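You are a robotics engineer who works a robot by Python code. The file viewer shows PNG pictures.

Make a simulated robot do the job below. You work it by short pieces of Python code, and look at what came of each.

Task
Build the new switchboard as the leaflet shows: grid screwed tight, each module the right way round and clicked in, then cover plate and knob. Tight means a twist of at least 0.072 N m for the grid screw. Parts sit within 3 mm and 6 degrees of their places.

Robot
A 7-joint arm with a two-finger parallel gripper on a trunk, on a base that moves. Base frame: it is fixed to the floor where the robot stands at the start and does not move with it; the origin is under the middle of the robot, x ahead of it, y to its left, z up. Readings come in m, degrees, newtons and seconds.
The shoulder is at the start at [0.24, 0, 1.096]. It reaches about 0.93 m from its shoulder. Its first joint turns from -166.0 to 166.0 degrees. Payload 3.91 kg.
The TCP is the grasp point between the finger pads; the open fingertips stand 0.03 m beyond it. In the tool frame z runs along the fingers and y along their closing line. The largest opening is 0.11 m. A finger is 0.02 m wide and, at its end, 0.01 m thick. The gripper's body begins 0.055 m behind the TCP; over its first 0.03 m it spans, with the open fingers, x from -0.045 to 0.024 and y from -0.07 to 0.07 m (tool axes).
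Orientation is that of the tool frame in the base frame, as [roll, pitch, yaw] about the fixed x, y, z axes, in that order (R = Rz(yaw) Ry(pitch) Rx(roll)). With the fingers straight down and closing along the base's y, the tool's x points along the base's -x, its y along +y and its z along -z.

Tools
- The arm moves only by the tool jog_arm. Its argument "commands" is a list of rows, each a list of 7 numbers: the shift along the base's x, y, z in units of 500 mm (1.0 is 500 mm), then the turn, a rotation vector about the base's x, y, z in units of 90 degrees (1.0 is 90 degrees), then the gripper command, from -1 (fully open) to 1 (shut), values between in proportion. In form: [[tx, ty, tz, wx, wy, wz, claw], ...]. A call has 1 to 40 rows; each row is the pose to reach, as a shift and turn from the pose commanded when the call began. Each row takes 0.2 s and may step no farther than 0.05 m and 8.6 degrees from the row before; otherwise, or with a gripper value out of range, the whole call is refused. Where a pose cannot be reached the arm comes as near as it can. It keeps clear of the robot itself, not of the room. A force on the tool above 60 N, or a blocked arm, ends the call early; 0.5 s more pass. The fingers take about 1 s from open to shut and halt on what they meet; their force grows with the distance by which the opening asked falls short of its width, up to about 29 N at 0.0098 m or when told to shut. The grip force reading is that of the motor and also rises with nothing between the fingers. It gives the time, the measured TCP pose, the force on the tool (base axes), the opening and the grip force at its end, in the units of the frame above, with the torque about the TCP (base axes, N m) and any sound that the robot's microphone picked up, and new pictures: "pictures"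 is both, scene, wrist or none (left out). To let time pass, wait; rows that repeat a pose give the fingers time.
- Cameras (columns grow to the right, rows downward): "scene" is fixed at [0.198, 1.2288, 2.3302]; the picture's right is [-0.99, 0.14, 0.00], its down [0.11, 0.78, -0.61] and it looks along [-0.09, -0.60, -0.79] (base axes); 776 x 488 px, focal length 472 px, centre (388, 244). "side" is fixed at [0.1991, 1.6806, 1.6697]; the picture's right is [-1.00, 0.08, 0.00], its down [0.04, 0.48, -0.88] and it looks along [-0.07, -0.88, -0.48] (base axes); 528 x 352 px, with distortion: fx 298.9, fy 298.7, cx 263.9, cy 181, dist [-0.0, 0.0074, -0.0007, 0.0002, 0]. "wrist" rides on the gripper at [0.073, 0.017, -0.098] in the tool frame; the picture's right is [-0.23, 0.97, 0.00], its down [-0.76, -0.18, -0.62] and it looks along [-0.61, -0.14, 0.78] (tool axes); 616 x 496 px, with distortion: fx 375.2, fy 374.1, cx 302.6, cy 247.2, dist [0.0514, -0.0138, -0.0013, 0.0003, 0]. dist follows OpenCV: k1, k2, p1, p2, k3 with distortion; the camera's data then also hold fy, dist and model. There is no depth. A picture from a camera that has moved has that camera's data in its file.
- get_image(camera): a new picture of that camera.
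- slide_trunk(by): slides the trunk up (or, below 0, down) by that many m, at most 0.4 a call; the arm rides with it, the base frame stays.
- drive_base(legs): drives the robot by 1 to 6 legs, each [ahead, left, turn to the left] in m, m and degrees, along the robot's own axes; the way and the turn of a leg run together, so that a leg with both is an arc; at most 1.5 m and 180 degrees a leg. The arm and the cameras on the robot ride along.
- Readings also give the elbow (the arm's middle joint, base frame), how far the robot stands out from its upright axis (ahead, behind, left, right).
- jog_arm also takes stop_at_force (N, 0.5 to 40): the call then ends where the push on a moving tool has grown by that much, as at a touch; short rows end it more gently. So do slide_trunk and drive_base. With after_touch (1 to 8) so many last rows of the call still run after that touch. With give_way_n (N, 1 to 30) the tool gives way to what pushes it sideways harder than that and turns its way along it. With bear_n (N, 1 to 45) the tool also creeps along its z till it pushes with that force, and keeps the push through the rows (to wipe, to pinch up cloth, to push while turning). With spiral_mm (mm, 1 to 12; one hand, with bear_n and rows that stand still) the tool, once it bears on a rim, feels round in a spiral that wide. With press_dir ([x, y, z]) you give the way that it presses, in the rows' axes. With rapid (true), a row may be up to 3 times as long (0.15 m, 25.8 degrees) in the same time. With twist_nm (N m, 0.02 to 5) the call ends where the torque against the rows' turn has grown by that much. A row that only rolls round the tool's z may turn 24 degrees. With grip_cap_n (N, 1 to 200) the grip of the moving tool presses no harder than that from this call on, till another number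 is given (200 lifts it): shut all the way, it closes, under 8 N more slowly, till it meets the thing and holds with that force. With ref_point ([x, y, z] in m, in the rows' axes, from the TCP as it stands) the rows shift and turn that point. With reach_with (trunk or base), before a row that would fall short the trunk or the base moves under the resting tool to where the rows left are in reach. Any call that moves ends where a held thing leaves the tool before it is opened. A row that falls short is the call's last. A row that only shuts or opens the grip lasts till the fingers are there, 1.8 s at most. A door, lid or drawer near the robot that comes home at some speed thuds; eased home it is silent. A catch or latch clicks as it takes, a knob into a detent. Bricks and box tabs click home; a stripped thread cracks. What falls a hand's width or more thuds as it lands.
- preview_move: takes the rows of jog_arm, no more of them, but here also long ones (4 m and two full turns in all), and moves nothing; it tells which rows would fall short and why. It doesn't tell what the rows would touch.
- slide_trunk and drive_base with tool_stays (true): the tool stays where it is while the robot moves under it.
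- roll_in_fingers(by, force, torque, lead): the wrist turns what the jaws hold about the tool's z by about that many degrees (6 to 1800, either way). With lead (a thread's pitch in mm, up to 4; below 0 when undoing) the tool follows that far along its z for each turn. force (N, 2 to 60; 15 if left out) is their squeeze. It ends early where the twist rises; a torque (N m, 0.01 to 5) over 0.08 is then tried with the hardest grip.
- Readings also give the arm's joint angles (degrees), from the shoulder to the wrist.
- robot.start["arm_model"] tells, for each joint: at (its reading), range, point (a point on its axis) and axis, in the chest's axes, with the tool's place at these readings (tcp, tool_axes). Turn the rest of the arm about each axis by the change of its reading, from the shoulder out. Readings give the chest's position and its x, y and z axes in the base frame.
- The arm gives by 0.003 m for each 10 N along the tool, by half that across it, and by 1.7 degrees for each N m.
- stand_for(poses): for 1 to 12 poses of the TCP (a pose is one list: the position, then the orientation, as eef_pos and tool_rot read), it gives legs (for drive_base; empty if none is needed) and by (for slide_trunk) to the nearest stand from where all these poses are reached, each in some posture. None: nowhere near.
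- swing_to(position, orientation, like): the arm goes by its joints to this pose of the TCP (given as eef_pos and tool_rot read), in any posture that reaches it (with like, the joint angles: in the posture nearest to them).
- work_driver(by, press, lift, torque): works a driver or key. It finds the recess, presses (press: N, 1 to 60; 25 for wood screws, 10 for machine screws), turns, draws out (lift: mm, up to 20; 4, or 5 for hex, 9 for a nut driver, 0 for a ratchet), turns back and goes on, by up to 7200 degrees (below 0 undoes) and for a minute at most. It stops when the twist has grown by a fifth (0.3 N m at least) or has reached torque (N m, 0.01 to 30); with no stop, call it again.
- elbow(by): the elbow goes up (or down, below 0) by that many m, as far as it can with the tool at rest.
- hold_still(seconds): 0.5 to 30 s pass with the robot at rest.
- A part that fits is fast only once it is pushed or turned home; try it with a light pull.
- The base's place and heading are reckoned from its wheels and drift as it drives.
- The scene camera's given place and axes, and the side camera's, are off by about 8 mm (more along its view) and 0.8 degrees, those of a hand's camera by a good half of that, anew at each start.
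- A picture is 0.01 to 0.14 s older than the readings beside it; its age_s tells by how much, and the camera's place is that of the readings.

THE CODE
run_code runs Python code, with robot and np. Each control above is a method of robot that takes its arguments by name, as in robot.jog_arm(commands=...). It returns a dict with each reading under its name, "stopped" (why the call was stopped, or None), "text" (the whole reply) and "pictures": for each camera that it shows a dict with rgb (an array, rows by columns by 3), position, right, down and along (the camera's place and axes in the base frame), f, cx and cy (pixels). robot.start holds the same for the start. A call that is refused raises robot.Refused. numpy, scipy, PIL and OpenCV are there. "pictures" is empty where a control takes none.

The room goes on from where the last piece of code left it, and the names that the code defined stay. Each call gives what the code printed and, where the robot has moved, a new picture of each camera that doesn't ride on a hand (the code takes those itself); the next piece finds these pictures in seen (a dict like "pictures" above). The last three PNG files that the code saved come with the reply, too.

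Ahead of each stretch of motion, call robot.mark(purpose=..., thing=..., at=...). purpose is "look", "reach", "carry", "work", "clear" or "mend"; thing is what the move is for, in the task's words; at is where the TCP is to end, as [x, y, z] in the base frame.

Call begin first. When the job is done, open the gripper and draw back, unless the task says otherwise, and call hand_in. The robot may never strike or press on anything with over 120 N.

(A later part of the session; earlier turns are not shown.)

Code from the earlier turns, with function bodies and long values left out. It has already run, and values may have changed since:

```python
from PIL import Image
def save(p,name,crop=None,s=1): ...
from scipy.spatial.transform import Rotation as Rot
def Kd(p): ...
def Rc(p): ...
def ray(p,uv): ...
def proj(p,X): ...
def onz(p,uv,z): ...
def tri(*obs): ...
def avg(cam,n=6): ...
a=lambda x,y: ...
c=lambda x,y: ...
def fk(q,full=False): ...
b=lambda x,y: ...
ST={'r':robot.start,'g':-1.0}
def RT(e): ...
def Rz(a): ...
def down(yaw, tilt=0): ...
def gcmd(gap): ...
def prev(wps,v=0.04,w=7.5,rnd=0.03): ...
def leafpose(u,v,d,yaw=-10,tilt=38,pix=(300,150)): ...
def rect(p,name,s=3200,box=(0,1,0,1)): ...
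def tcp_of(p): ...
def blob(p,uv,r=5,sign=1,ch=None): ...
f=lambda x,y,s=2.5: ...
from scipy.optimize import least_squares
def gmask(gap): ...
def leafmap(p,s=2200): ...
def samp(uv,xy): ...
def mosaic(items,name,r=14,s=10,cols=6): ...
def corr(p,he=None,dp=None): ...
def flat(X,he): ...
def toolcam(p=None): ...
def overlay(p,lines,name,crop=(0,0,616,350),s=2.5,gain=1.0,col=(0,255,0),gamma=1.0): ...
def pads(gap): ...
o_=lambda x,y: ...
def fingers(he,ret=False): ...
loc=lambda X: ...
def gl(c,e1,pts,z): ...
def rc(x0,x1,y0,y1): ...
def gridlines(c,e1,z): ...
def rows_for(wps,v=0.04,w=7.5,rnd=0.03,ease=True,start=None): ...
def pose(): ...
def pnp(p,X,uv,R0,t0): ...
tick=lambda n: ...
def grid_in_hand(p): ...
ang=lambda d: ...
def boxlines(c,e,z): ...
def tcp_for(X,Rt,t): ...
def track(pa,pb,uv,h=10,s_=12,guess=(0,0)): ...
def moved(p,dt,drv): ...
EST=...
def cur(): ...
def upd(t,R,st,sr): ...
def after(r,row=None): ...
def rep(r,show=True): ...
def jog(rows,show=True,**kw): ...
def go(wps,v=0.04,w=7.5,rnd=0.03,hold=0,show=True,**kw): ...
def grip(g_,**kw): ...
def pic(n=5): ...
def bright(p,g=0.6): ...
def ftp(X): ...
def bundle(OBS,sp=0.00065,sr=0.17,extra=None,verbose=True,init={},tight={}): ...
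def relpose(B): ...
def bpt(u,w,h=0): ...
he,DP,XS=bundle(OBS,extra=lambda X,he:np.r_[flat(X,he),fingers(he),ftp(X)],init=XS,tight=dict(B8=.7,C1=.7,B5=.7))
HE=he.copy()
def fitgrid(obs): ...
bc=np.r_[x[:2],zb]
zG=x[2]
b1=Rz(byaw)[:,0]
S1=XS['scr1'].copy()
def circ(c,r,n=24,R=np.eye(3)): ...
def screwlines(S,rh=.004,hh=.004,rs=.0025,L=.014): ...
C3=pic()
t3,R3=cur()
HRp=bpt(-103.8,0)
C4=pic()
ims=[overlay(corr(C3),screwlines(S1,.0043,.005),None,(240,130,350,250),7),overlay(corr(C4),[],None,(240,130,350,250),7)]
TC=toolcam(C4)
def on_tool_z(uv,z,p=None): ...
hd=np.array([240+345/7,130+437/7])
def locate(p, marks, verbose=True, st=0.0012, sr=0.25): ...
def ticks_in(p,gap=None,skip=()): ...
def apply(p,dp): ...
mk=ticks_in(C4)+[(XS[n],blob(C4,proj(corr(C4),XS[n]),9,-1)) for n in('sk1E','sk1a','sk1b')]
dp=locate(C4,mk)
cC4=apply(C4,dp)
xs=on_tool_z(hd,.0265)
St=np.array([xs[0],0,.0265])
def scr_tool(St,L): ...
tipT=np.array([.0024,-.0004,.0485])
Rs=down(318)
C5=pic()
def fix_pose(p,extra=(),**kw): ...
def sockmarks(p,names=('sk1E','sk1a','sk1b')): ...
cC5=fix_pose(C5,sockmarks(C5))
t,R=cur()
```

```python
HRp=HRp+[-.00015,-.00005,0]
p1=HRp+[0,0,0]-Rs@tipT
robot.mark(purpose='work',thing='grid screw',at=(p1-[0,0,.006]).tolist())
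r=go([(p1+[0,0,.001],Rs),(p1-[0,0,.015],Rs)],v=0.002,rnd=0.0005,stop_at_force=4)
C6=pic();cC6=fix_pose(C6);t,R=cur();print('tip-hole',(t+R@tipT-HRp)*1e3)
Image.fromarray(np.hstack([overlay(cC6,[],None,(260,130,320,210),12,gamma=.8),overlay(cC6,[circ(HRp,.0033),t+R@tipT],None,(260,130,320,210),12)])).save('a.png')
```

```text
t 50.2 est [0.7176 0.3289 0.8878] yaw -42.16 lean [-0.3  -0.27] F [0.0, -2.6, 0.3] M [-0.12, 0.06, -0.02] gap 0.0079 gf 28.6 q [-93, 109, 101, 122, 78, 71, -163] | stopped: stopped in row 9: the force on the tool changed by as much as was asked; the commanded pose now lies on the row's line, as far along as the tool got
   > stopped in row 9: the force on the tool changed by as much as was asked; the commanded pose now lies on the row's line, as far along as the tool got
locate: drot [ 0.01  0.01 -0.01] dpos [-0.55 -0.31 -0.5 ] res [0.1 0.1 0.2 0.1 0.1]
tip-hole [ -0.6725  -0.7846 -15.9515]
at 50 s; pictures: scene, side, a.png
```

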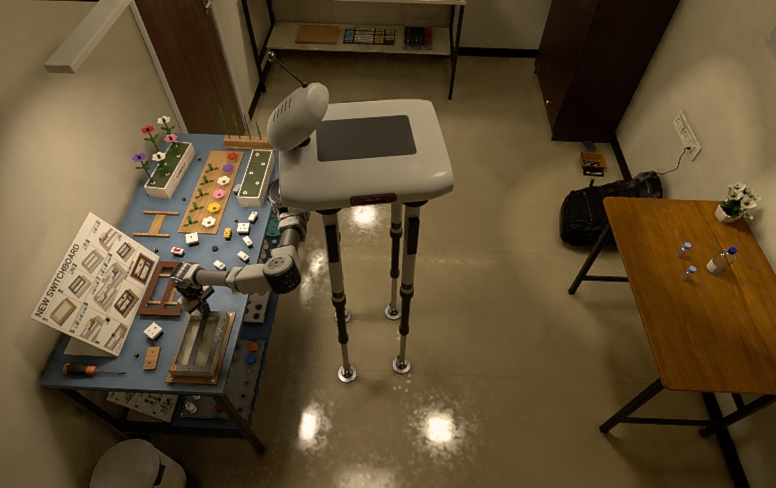

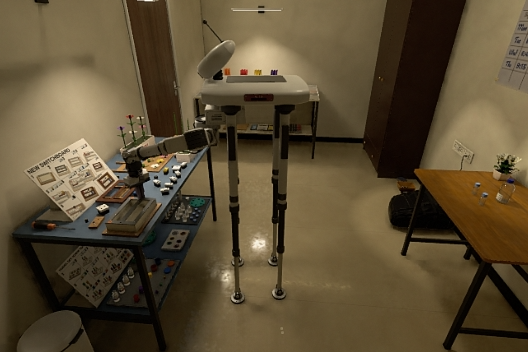

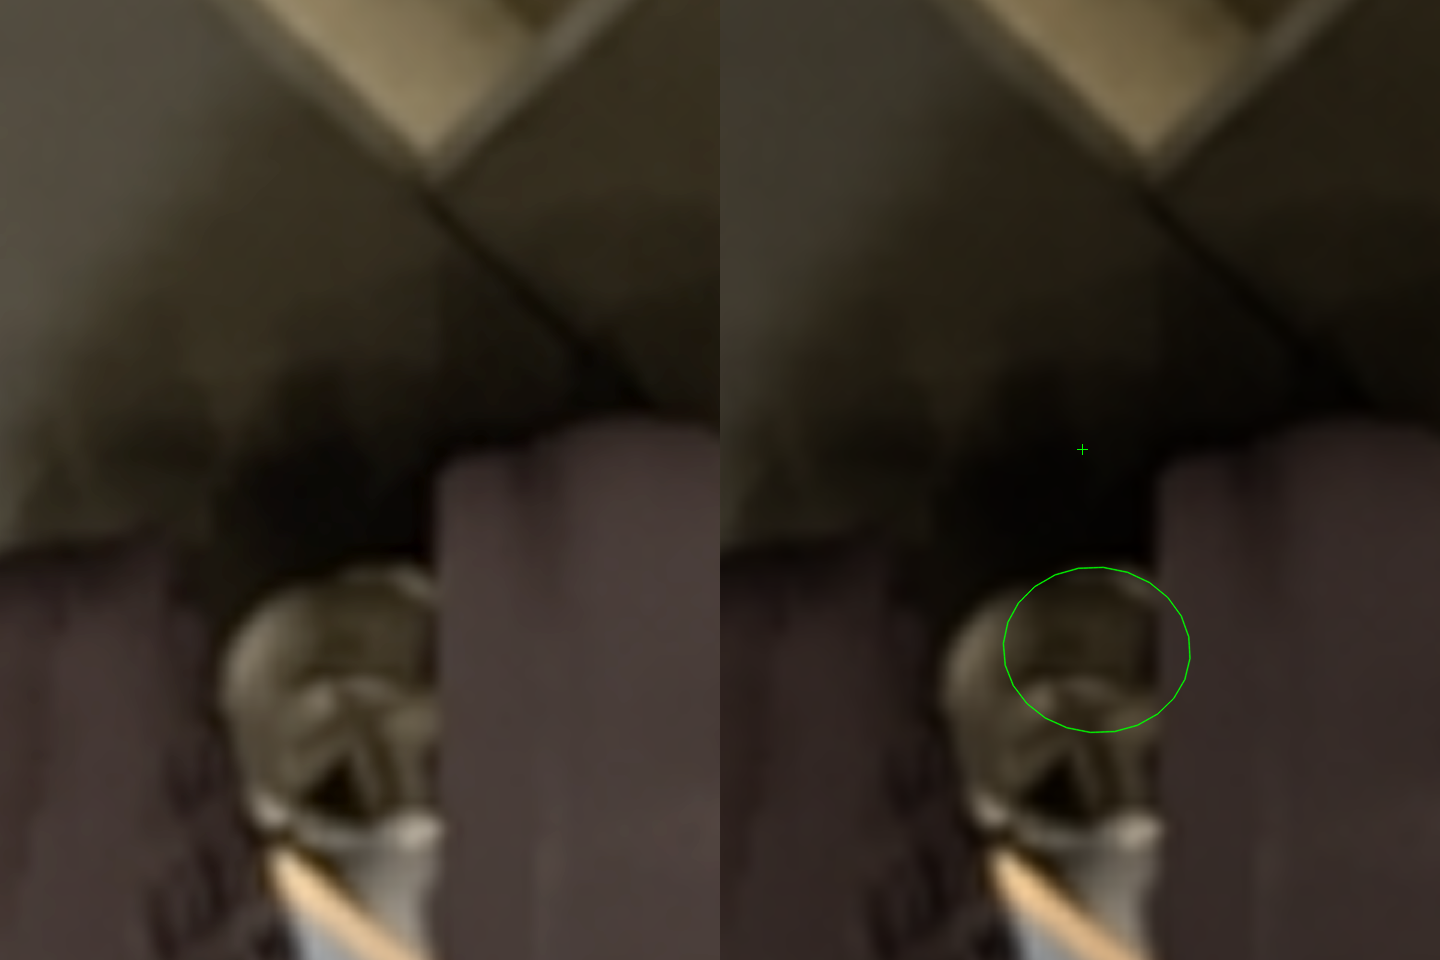

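```python
t,R=cur()
jog([[0,0,0,0,0,0,gcmd(0.019)]])
go([(np.r_[HRp[:2],t[2]+0.0003],down(318))],v=0.003,rnd=0.001)
C7=pic();cC7=fix_pose(C7);t,R=cur();print('tcp-hole',(t-HRp)*1e3)
def headlines(H,h): return [circ(H+[0,0,h],.0044),circ(H+[0,0,h-.0045],.0044)]
Image.fromarray(np.hstack([overlay(cC7,[],None,(260,150,320,230),12,gamma=.7),overlay(cC7,headlines(HRp,.006),None,(260,150,320,230),12,gamma=.7)])).save('a.png')
```

```text
t 51.0 est [0.719  0.33   0.8878] yaw -42.25 lean [ 0.1  -0.36] F [-0.3, -0.1, -0.4] M [-0.02, 0.02, -0.03] gap 0.0191 gf 0.0 q [-93, 109, 101, 122, 79, 71, -163] | stopped: None
   > mean force: [-1.08, -1.48, 0.47]
t 51.8 est [0.7149 0.3309 0.8873] yaw -41.79 lean [-0.13  0.19] F [0.2, 0.2, 0.5] M [0.02, 0.01, 0.01] gap 0.0191 gf 0.0 q [-93, 110, 101, 122, 79, 71, -163] | stopped: None
locate: drot [0.09 0.09 0.12] dpos [-0.87 -0.32 -0.81] res [0.2 0.1 0.1 0.  0.2]
tcp-hole [-1.3833  0.0834 31.6401]
at 52 s; pictures: scene, side, a.png
```

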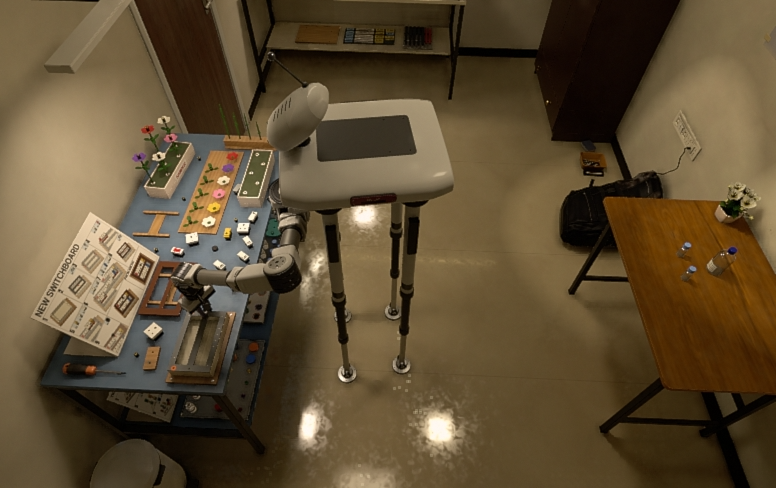

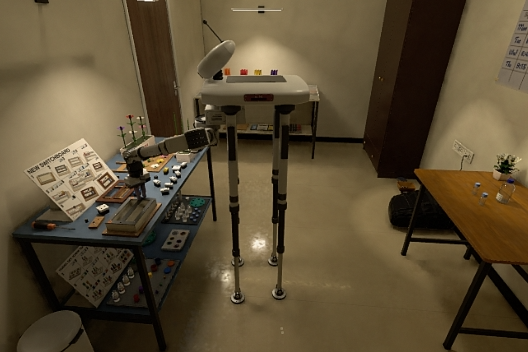

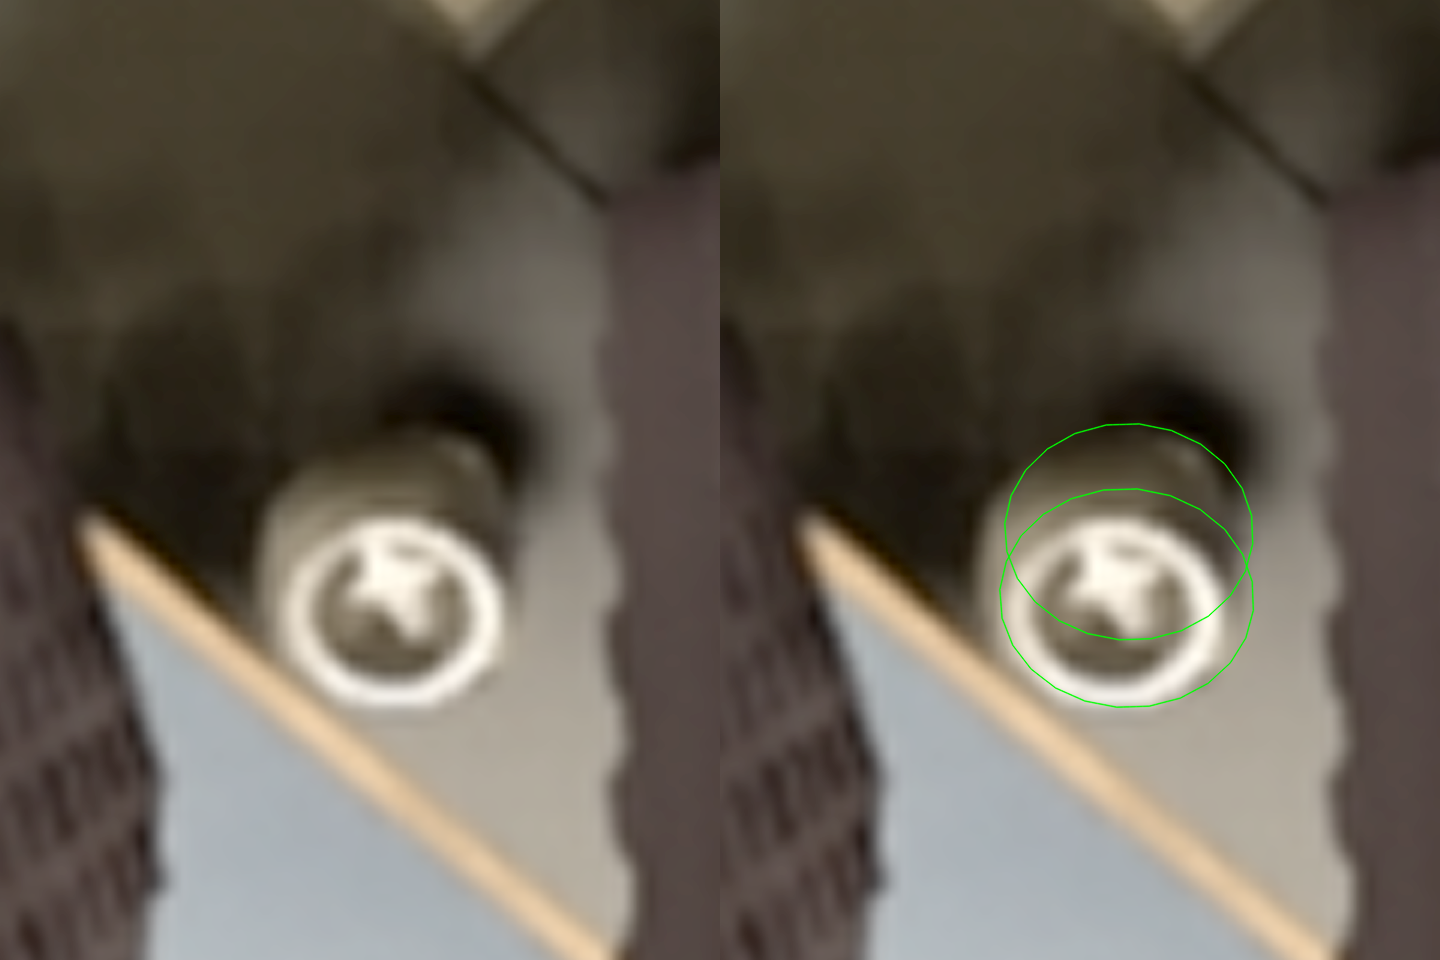

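```python
go([(HRp+[-.0002,-.0002,0.0328],down(318))],v=0.003,rnd=0.0005)
grip(1.0,grip_cap_n=18)
C8=pic();t8,R8=cur()
def turn(deg,step=15,dz=0,**kw):
    n=int(np.ceil(abs(deg)/step));return jog([[0,0,dz*(i+1)/n/0.5,0,0,deg*(i+1)/n/90,ST['g']] for i in range(n)],**kw)
r=turn(-300,15,bear_n=3,twist_nm=0.09)
C9=pic();cC9=fix_pose(C9);t,R=cur();print('tcp-hole',(t-HRp)*1e3)
Image.fromarray(np.hstack([overlay(corr(C8),[],None,(260,150,320,230),12,gamma=.7),overlay(cC9,headlines(HRp,.006),None,(260,150,320,230),12,gamma=.7)])).save('a.png')
overlay(cC9,gridlines(bc,b1,zG),'b.png')
```

```text
t 52.5 est [0.7152 0.33   0.8881] yaw -42.13 lean [0.19 0.12] F [0.0, -0.2, -0.3] M [0.0, 0.01, -0.01] gap 0.0191 gf 0.0 q [-94, 110, 101, 122, 79, 70, -163] | stopped: None
t 53.4 est [0.7152 0.33   0.8881] yaw -42.13 lean [0.19 0.12] F [-0.2, 0.2, 0.1] M [0.02, -0.02, 0.0] gap 0.0082 gf 20.0 q [-94, 110, 101, 122, 79, 70, -163] | stopped: None
   > mean force: [0.18, -0.09, 0.06]
t 57.9 est [0.7152 0.3299 0.8884] yaw 17.65 lean [0.17 0.08] F [-0.7, 0.5, 3.2] M [-0.02, 0.02, 0.02] gap 0.0081 gf 19.1 q [-95, 98, 94, 122, 86, 82, 136] | stopped: None
locate: drot [-0.07 -0.02 -0.23] dpos [-0.5  -0.01 -0.91] res [0.1 0.2 0.1 0.3]
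tcp-hole [-0.704  -0.5812 32.7336]
at 58 s; pictures: scene, side, a.png, b.png
```

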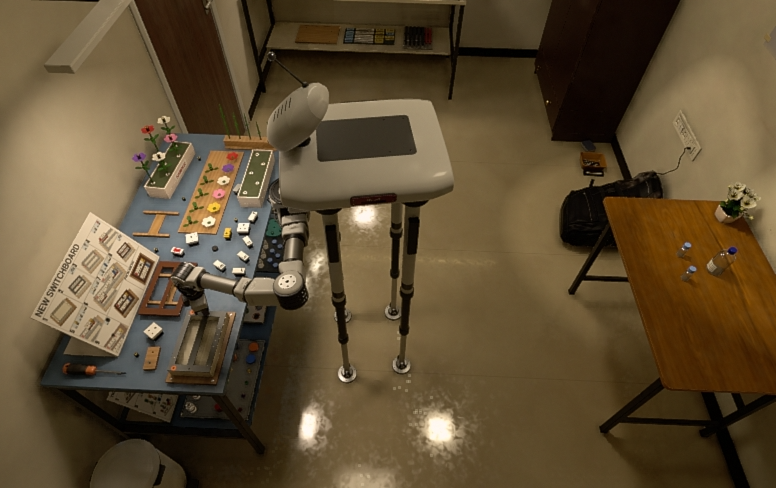

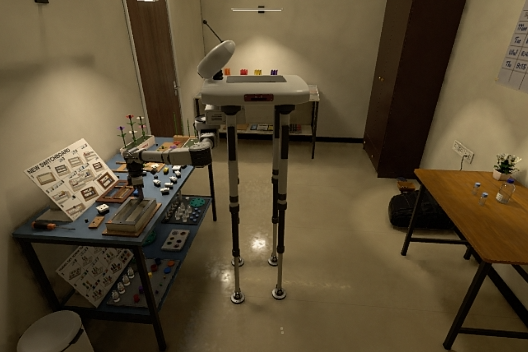

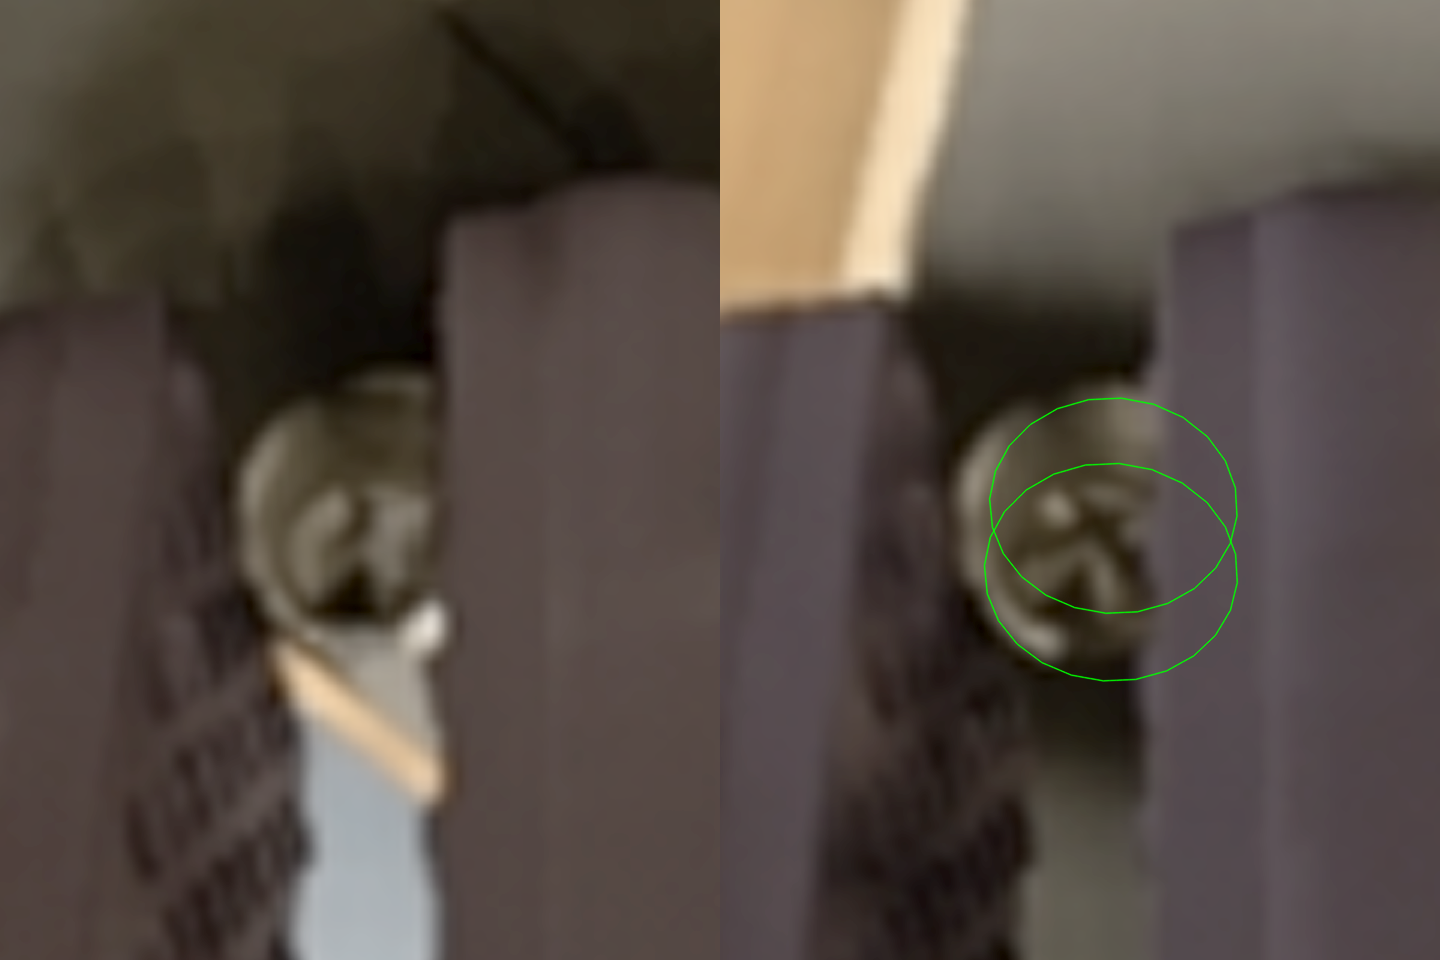

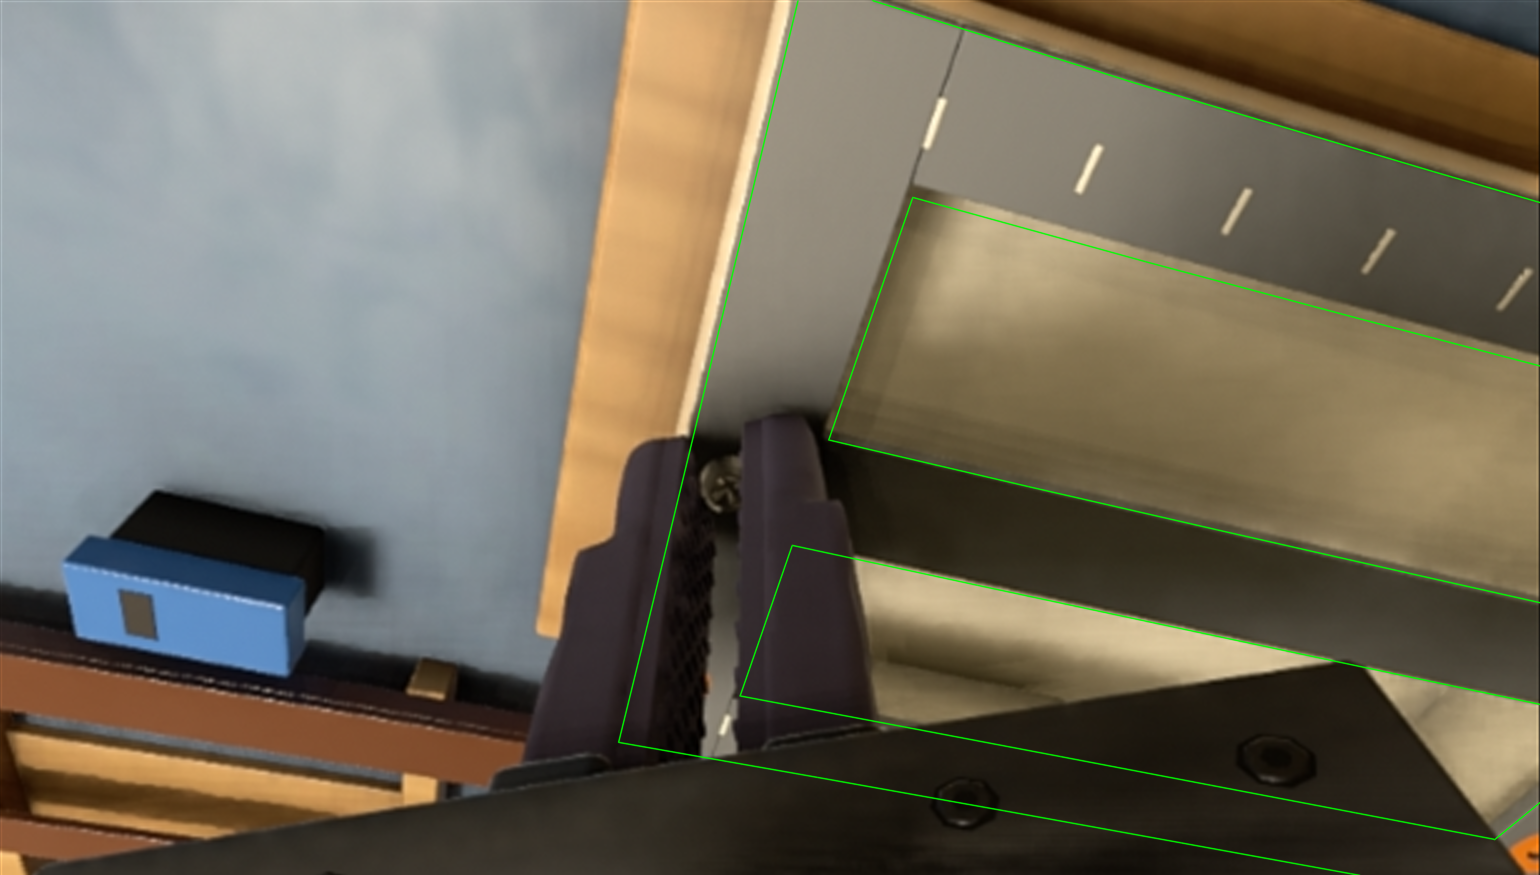

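```python
r=jog([[0,0,.0022/.5,0,0,0,1]]*4)
C10=pic();cC10=fix_pose(C10);t,R=cur();print('tcp-hole',(t-HRp)*1e3)
Image.fromarray(np.hstack([overlay(cC9,[],None,(260,150,320,230),12,gamma=.7),overlay(cC10,[],None,(260,150,320,230),12,gamma=.7)])).save('a.png')
```

```text
t 58.7 est [0.7157 0.3304 0.8881] yaw 17.78 lean [ 0.17 -0.1 ] F [-3.0, 0.4, 0.5] M [0.01, 0.04, 0.04] gap 0.0081 gf 19.6 q [-95, 98, 94, 122, 86, 82, 136] | stopped: None
   > mean force: [-2.55, 0.41, 0.28]
locate: drot [-0.01  0.01 -0.21] dpos [-0.96 -0.45 -0.33] res [0.1 0.2 0.1 0.2]
tcp-hole [-0.7072 -0.5037 32.9728]
at 59 s; pictures: scene, side, a.png
```

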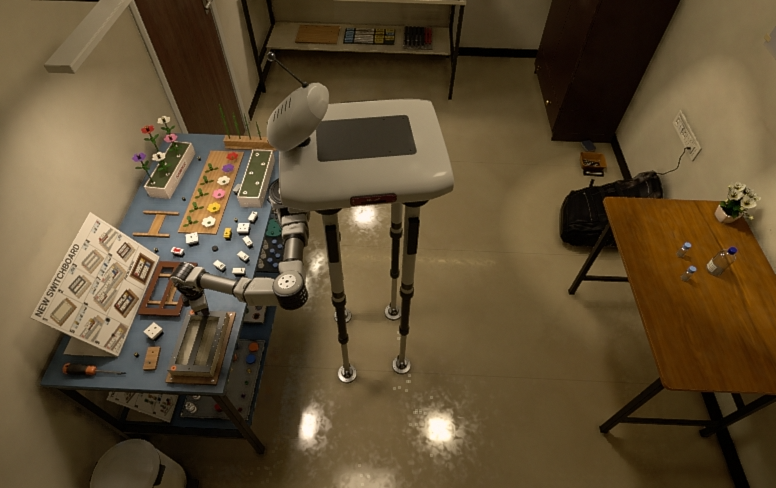

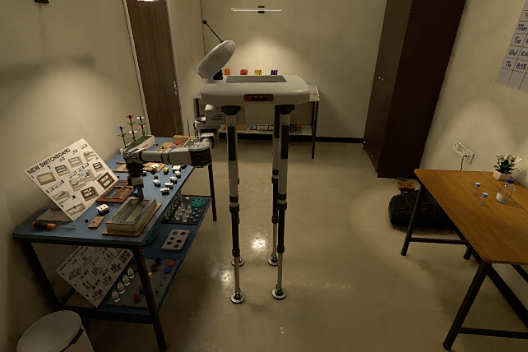

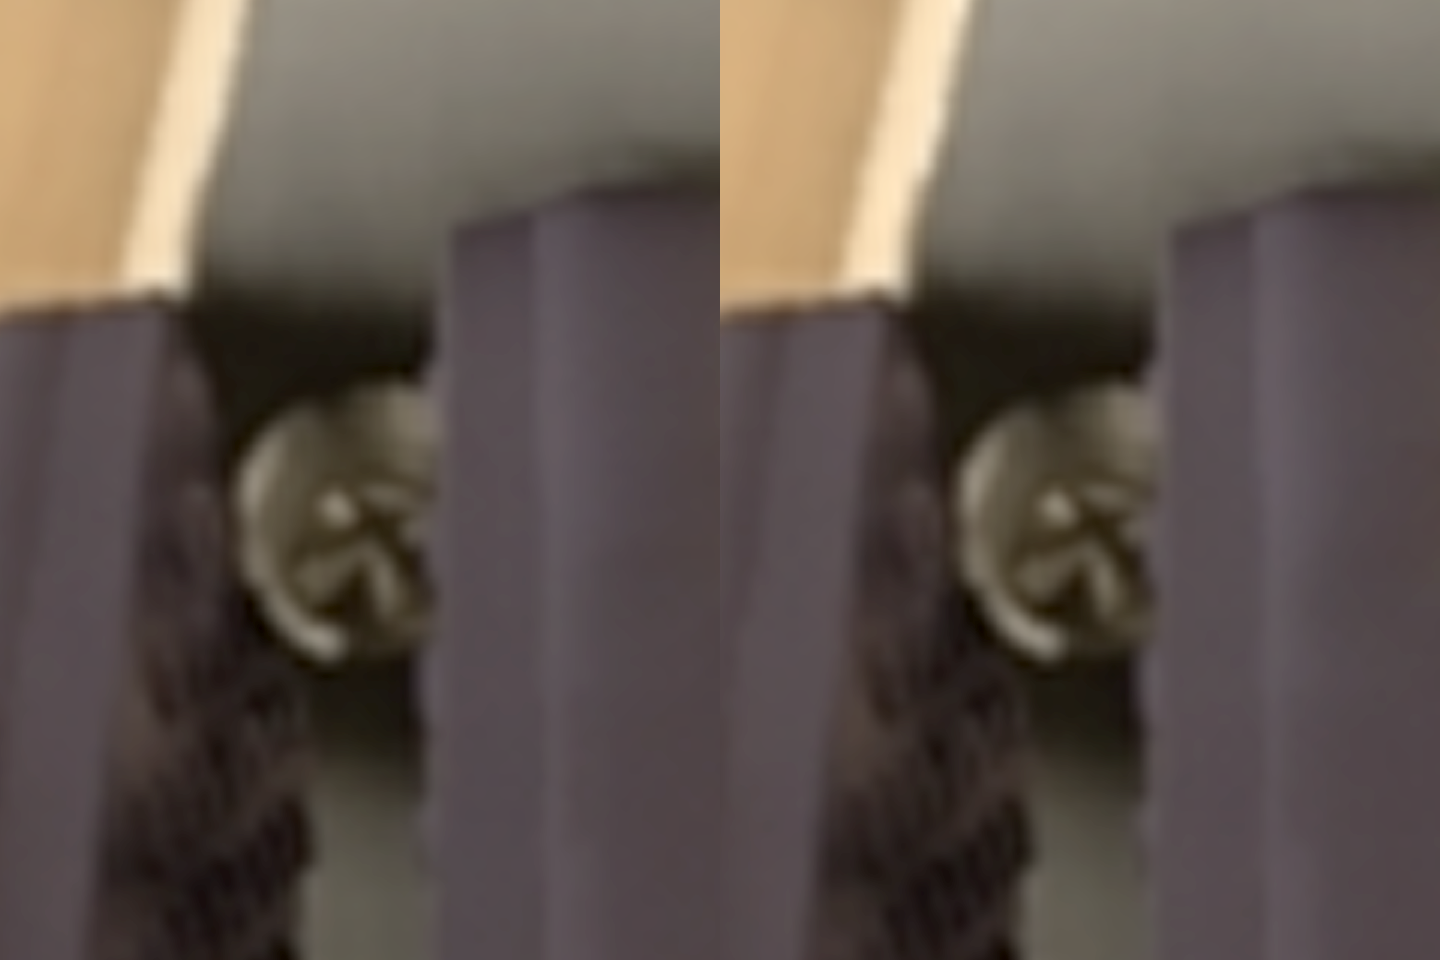

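```python
r=jog([[0,0,.0025/.5,0,0,0,1]]*4)
C11=pic();cC11=fix_pose(C11);t,R=cur();print('tcp-hole',(t-HRp)*1e3)
Image.fromarray(np.hstack([overlay(cC10,[],None,(260,150,320,230),12,gamma=.7),overlay(cC11,[],None,(260,150,320,230),12,gamma=.7)])).save('a.png')
```

```text
t 59.6 est [0.7157 0.3304 0.8882] yaw 17.78 lean [ 0.06 -0.06] F [-2.5, -0.2, -5.0] M [0.03, 0.08, 0.0] gap 0.0081 gf 19.3 q [-95, 98, 94, 122, 86, 82, 136] | stopped: None
   > mean force: [-3.15, 0.46, -5.02]
locate: drot [-0.02  0.   -0.22] dpos [-0.93 -0.48 -0.45] res [0.1 0.2 0.1 0.3]
tcp-hole [-0.6625 -0.5391 32.9076]
at 60 s; pictures: scene, side, a.png
```

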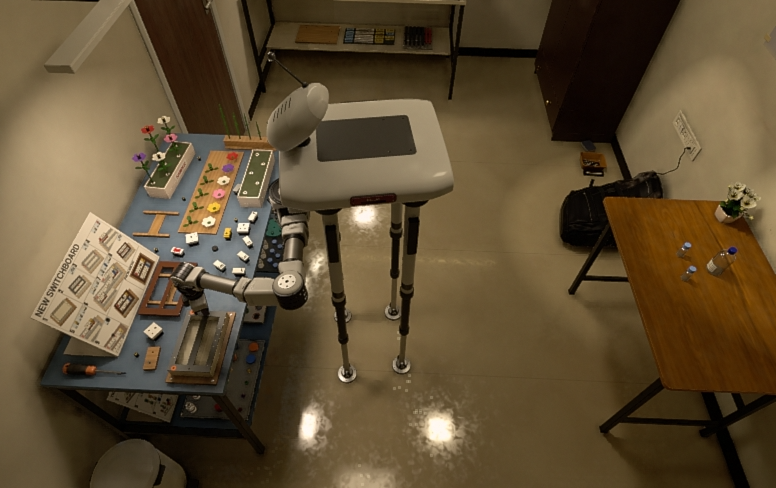

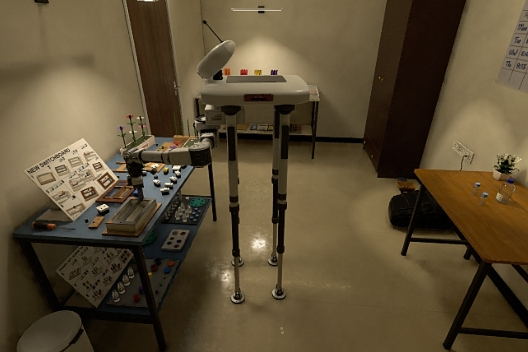

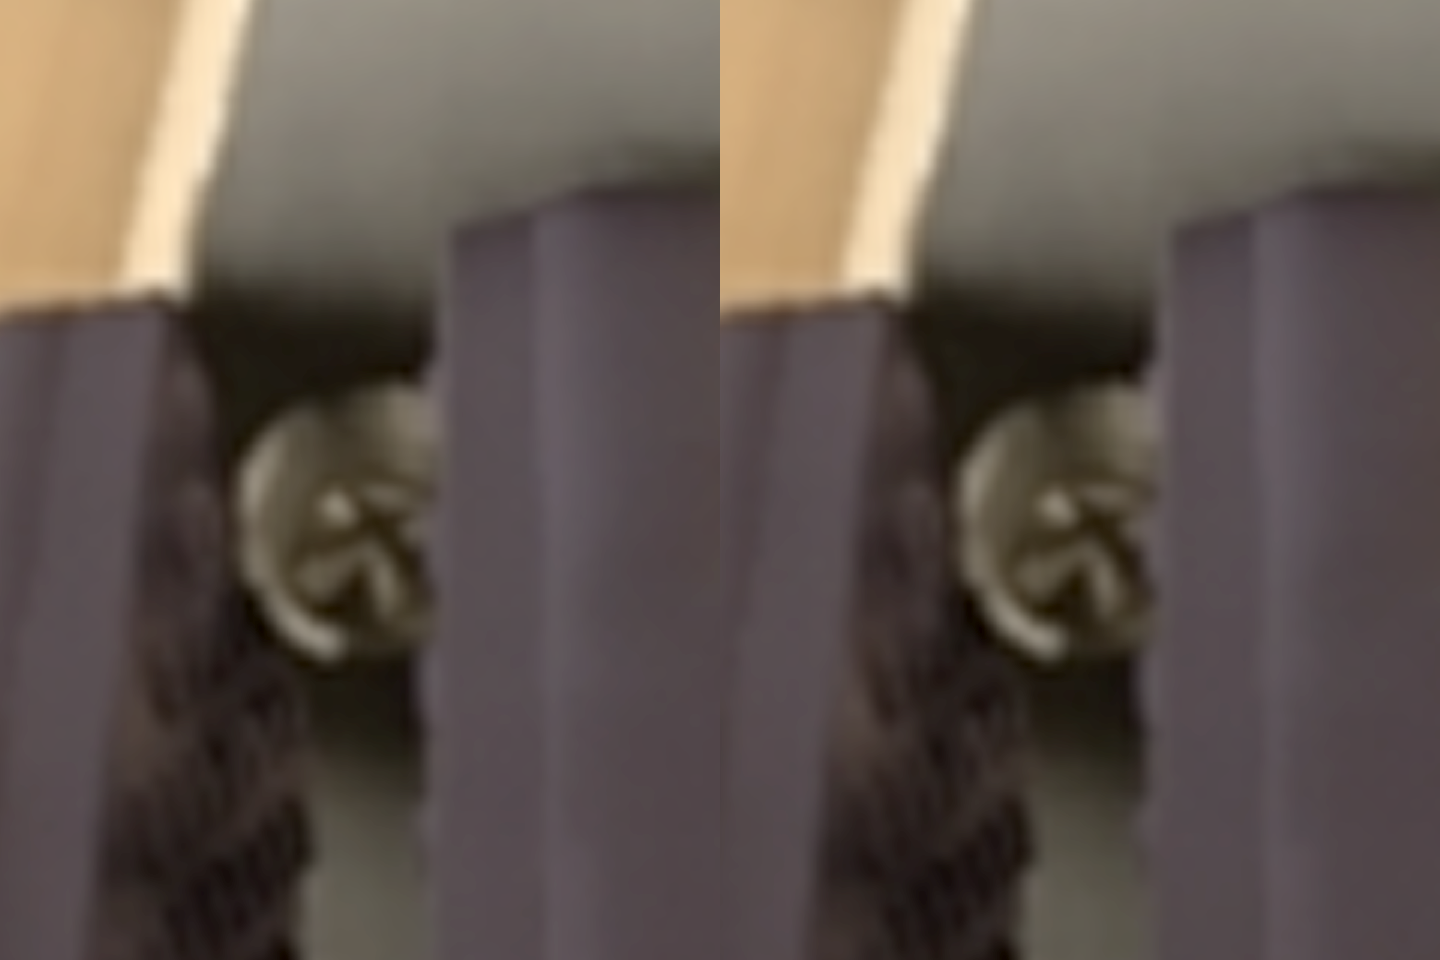

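```python
jog([[-.0005/.5,0,-.0022/.5,0,0,0,1]],grip_cap_n=200)
r=robot.roll_in_fingers(by=900,force=18,torque=0.1,lead=0.8)
after(r);rep(r);ST['g']=gcmd(r['finger_gap'])
C12=pic();cC12=fix_pose(C12);t,R=cur();print('tcp-hole',(t-HRp)*1e3)
Image.fromarray(np.hstack([overlay(cC12,[],None,(260,150,320,230),12,gamma=.7),overlay(cC12,headlines(HRp,.0045),None,(260,150,320,230),12,gamma=.7)])).save('a.png')
```

```text
t 59.9 est [0.7157 0.3303 0.8881] yaw 17.80 lean [ 0.16 -0.02] F [0.0, 2.6, -0.7] M [0.1, 0.0, 0.02] gap 0.0081 gf 19.5 q [-95, 98, 94, 122, 86, 82, 136] | stopped: None
t 117.5 est [0.7152 0.3309 0.8865] yaw 16.98 lean [ 0.53 -0.75] F [-0.3, 0.5, -0.3] M [-0.01, -0.03, 0.0] gap 0.0151 gf 0.3 q [-96, 96, 93, 122, 86, 84, 137] | stopped: None
   > mean force: [0.05, -0.31, 0.04]
   > fingers rolled: 900.0
   > strokes: 6
locate: drot [-0.05 -0.01  0.05] dpos [-0.17 -1.09 -0.38] res [0.1 0.1 0.2 0.1]
tcp-hole [-0.4367 -0.6753 31.2837]
at 118 s; pictures: scene, side, a.png
```

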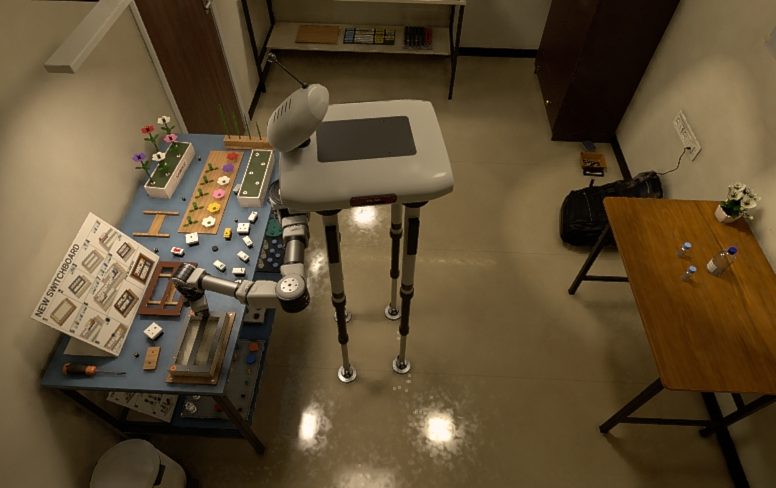

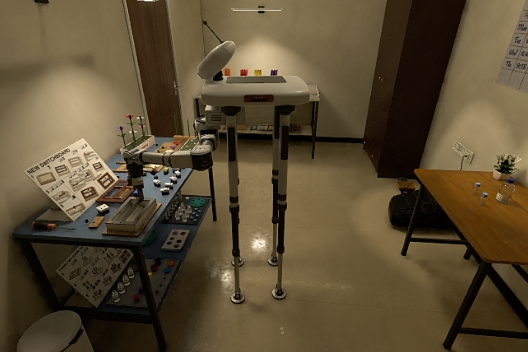

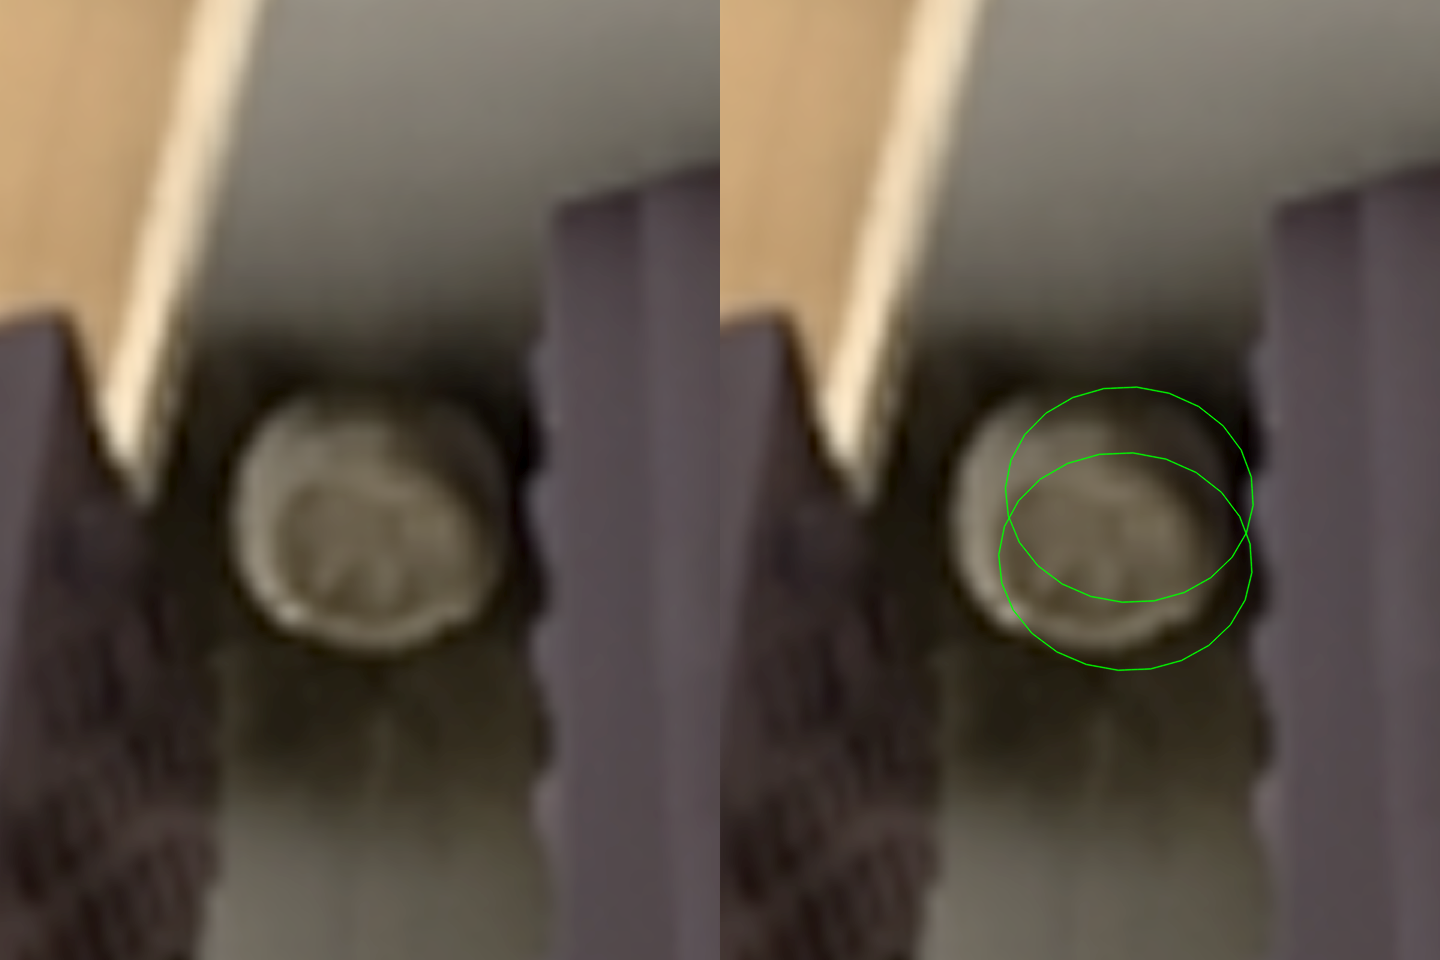

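```python
def wind_back(target,yaw_to,deg,g_=None):
    # level the tool, shift to target and roll back by deg about the vertical, in one call
    t,R=cur();g_=ST['g'] if g_ is None else g_
    n=int(np.ceil((deg-7)/23))
    rows=[]
    for a_ in [7]+list(np.linspace(7,deg,n+1)[1:]):
        Rr=down(yaw_to-deg+a_);rv=Rot.from_matrix(Rr@R.T).as_rotvec()
        if a_>170 and rv[2]<0: rv=rv*(1-2*np.pi/np.linalg.norm(rv))
        rows.append([*((target-t)/.5),*(np.degrees(rv)/90),g_])
    return rows
t,R=cur();AXR=(t+R[:,2]*0.028);AXR[2]=zG;print(AXR-HRp)
rows=wind_back(AXR+[0,0,.0312],317,300)
print(np.round(rows,3))
print(robot.preview_move(commands=[[float(x) for x in r_] for r_ in rows])['text'])
```

```text
[-0.0002 -0.0011  0.    ]
[[ 0.001 -0.001 -0.     0.009  0.007  0.077  0.725]
 [ 0.001 -0.001 -0.     0.007  0.008  0.328  0.725]
 [ 0.001 -0.001 -0.     0.006  0.01   0.578  0.725]
 [ 0.001 -0.001 -0.     0.004  0.011  0.829  0.725]
 [ 0.001 -0.001 -0.     0.002  0.012  1.079  0.725]
 [ 0.001 -0.001 -0.    -0.001  0.013  1.33   0.725]
 [ 0.001 -0.001 -0.    -0.004  0.014  1.58   0.725]
 [ 0.001 -0.001 -0.    -0.007  0.014  1.83   0.725]
 [ 0.001 -0.001 -0.    -0.011  0.014  2.081  0.725]
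 [ 0.001 -0.001 -0.    -0.015  0.013  2.331  0.725]
 [ 0.001 -0.001 -0.    -0.021  0.012  2.582  0.725]
 [ 0.001 -0.001 -0.    -0.029  0.009  2.832  0.725]
 [ 0.001 -0.001 -0.    -0.039  0.005  3.082  0.725]
 [ 0.001 -0.001 -0.    -0.056 -0.004  3.332  0.725]]
every row is in reach
at 118 s; pictures: scene, side
```

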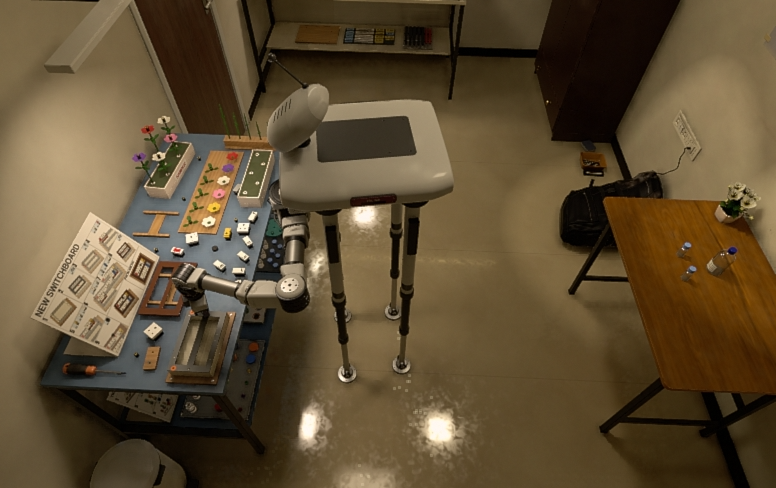

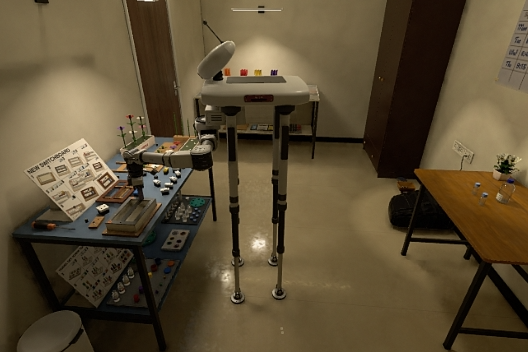

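```python
jog(rows)
C13=pic();cC13=fix_pose(C13);t,R=cur();print('tcp-axis',(t-AXR)*1e3)
def headlines(H,h,r=.00475,hh=.0037): return [circ(H+[0,0,h],r),circ(H+[0,0,h-hh],r)]
Image.fromarray(np.hstack([overlay(cC13,[],None,(260,150,320,230),12,gamma=.7),overlay(cC13,headlines(AXR,.0045),None,(260,150,320,230),12,gamma=.7)])).save('a.png')
```

```text
t 120.7 est [0.7161 0.3299 0.8854] yaw -42.69 lean [0.1  0.02] F [-0.1, -0.4, -0.4] M [0.01, 0.02, 0.01] gap 0.015 gf 0.1 q [-94, 106, 100, 122, 81, 73, -163] | stopped: None
locate: drot [ 0.   -0.01  0.05] dpos [ 0.62 -0.33  0.13] res [0.  0.  0.1 0.1 0. ]
tcp-axis [ 1.4219  0.1665 30.7461]
at 121 s; pictures: scene, side, a.png
```

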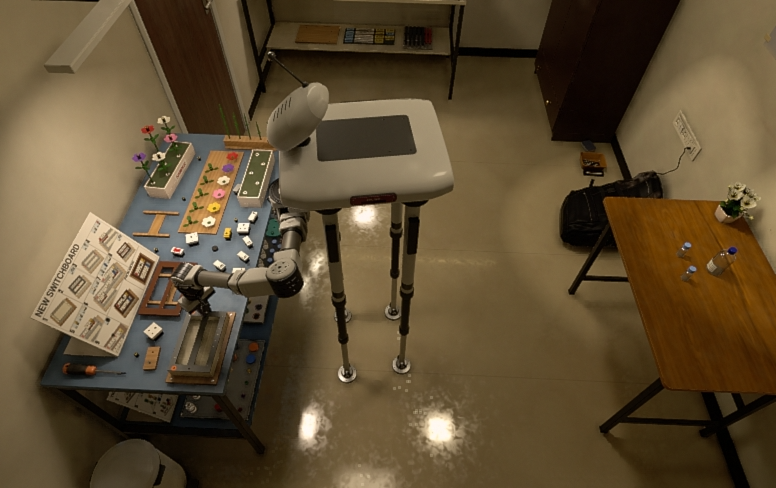

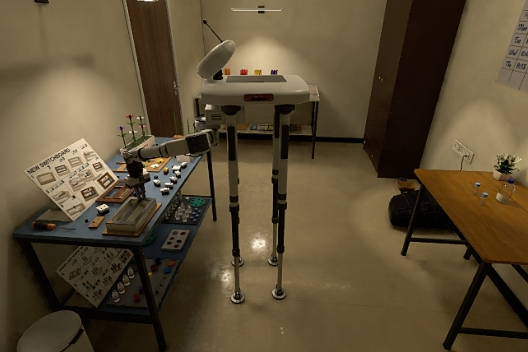

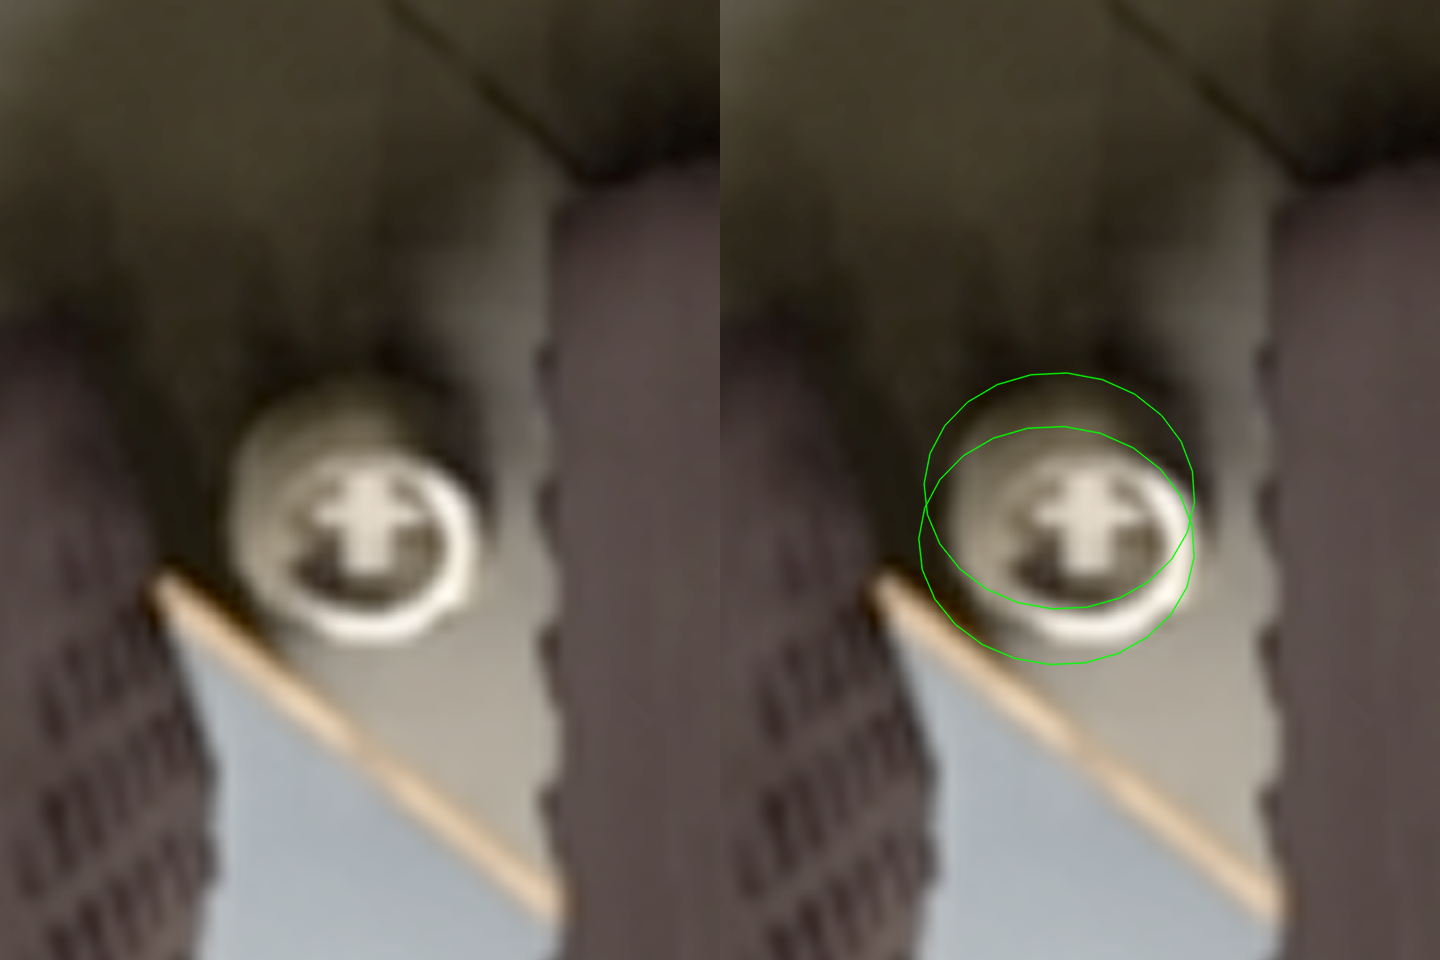

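```python
grip(1.0)
C14=pic()
r=turn(-300,12,dz=-0.0004,twist_nm=0.09)
C15=pic()
Image.fromarray(np.hstack([overlay(corr(C14),[],None,(260,150,320,230),12,gamma=.7),overlay(corr(C15),[],None,(260,150,320,230),12,gamma=.7)])).save('a.png')
```

```text
t 121.5 est [0.7167 0.3296 0.8855] yaw -42.64 lean [0.11 0.02] F [0.6, -0.8, 0.7] M [0.02, 0.0, -0.01] gap 0.0078 gf 29.3 q [-94, 106, 100, 122, 81, 73, -163] | stopped: None
   > mean force: [0.03, -0.01, -0.26]
t 127.2 est [0.7154 0.3305 0.8856] yaw 65.85 lean [0.05 0.1 ] F [0.3, 0.0, -0.3] M [0.06, 0.02, -0.03] gap 0.0078 gf 29.0 q [-95, 97, 94, 122, 86, 83, 87] | stopped: stopped in row 22: the torque grew by the amount asked; the commanded pose is now the measured one
   > stopped in row 22: the torque grew by the amount asked; the commanded pose is now the measured one
at 127 s; pictures: scene, side, a.png
```

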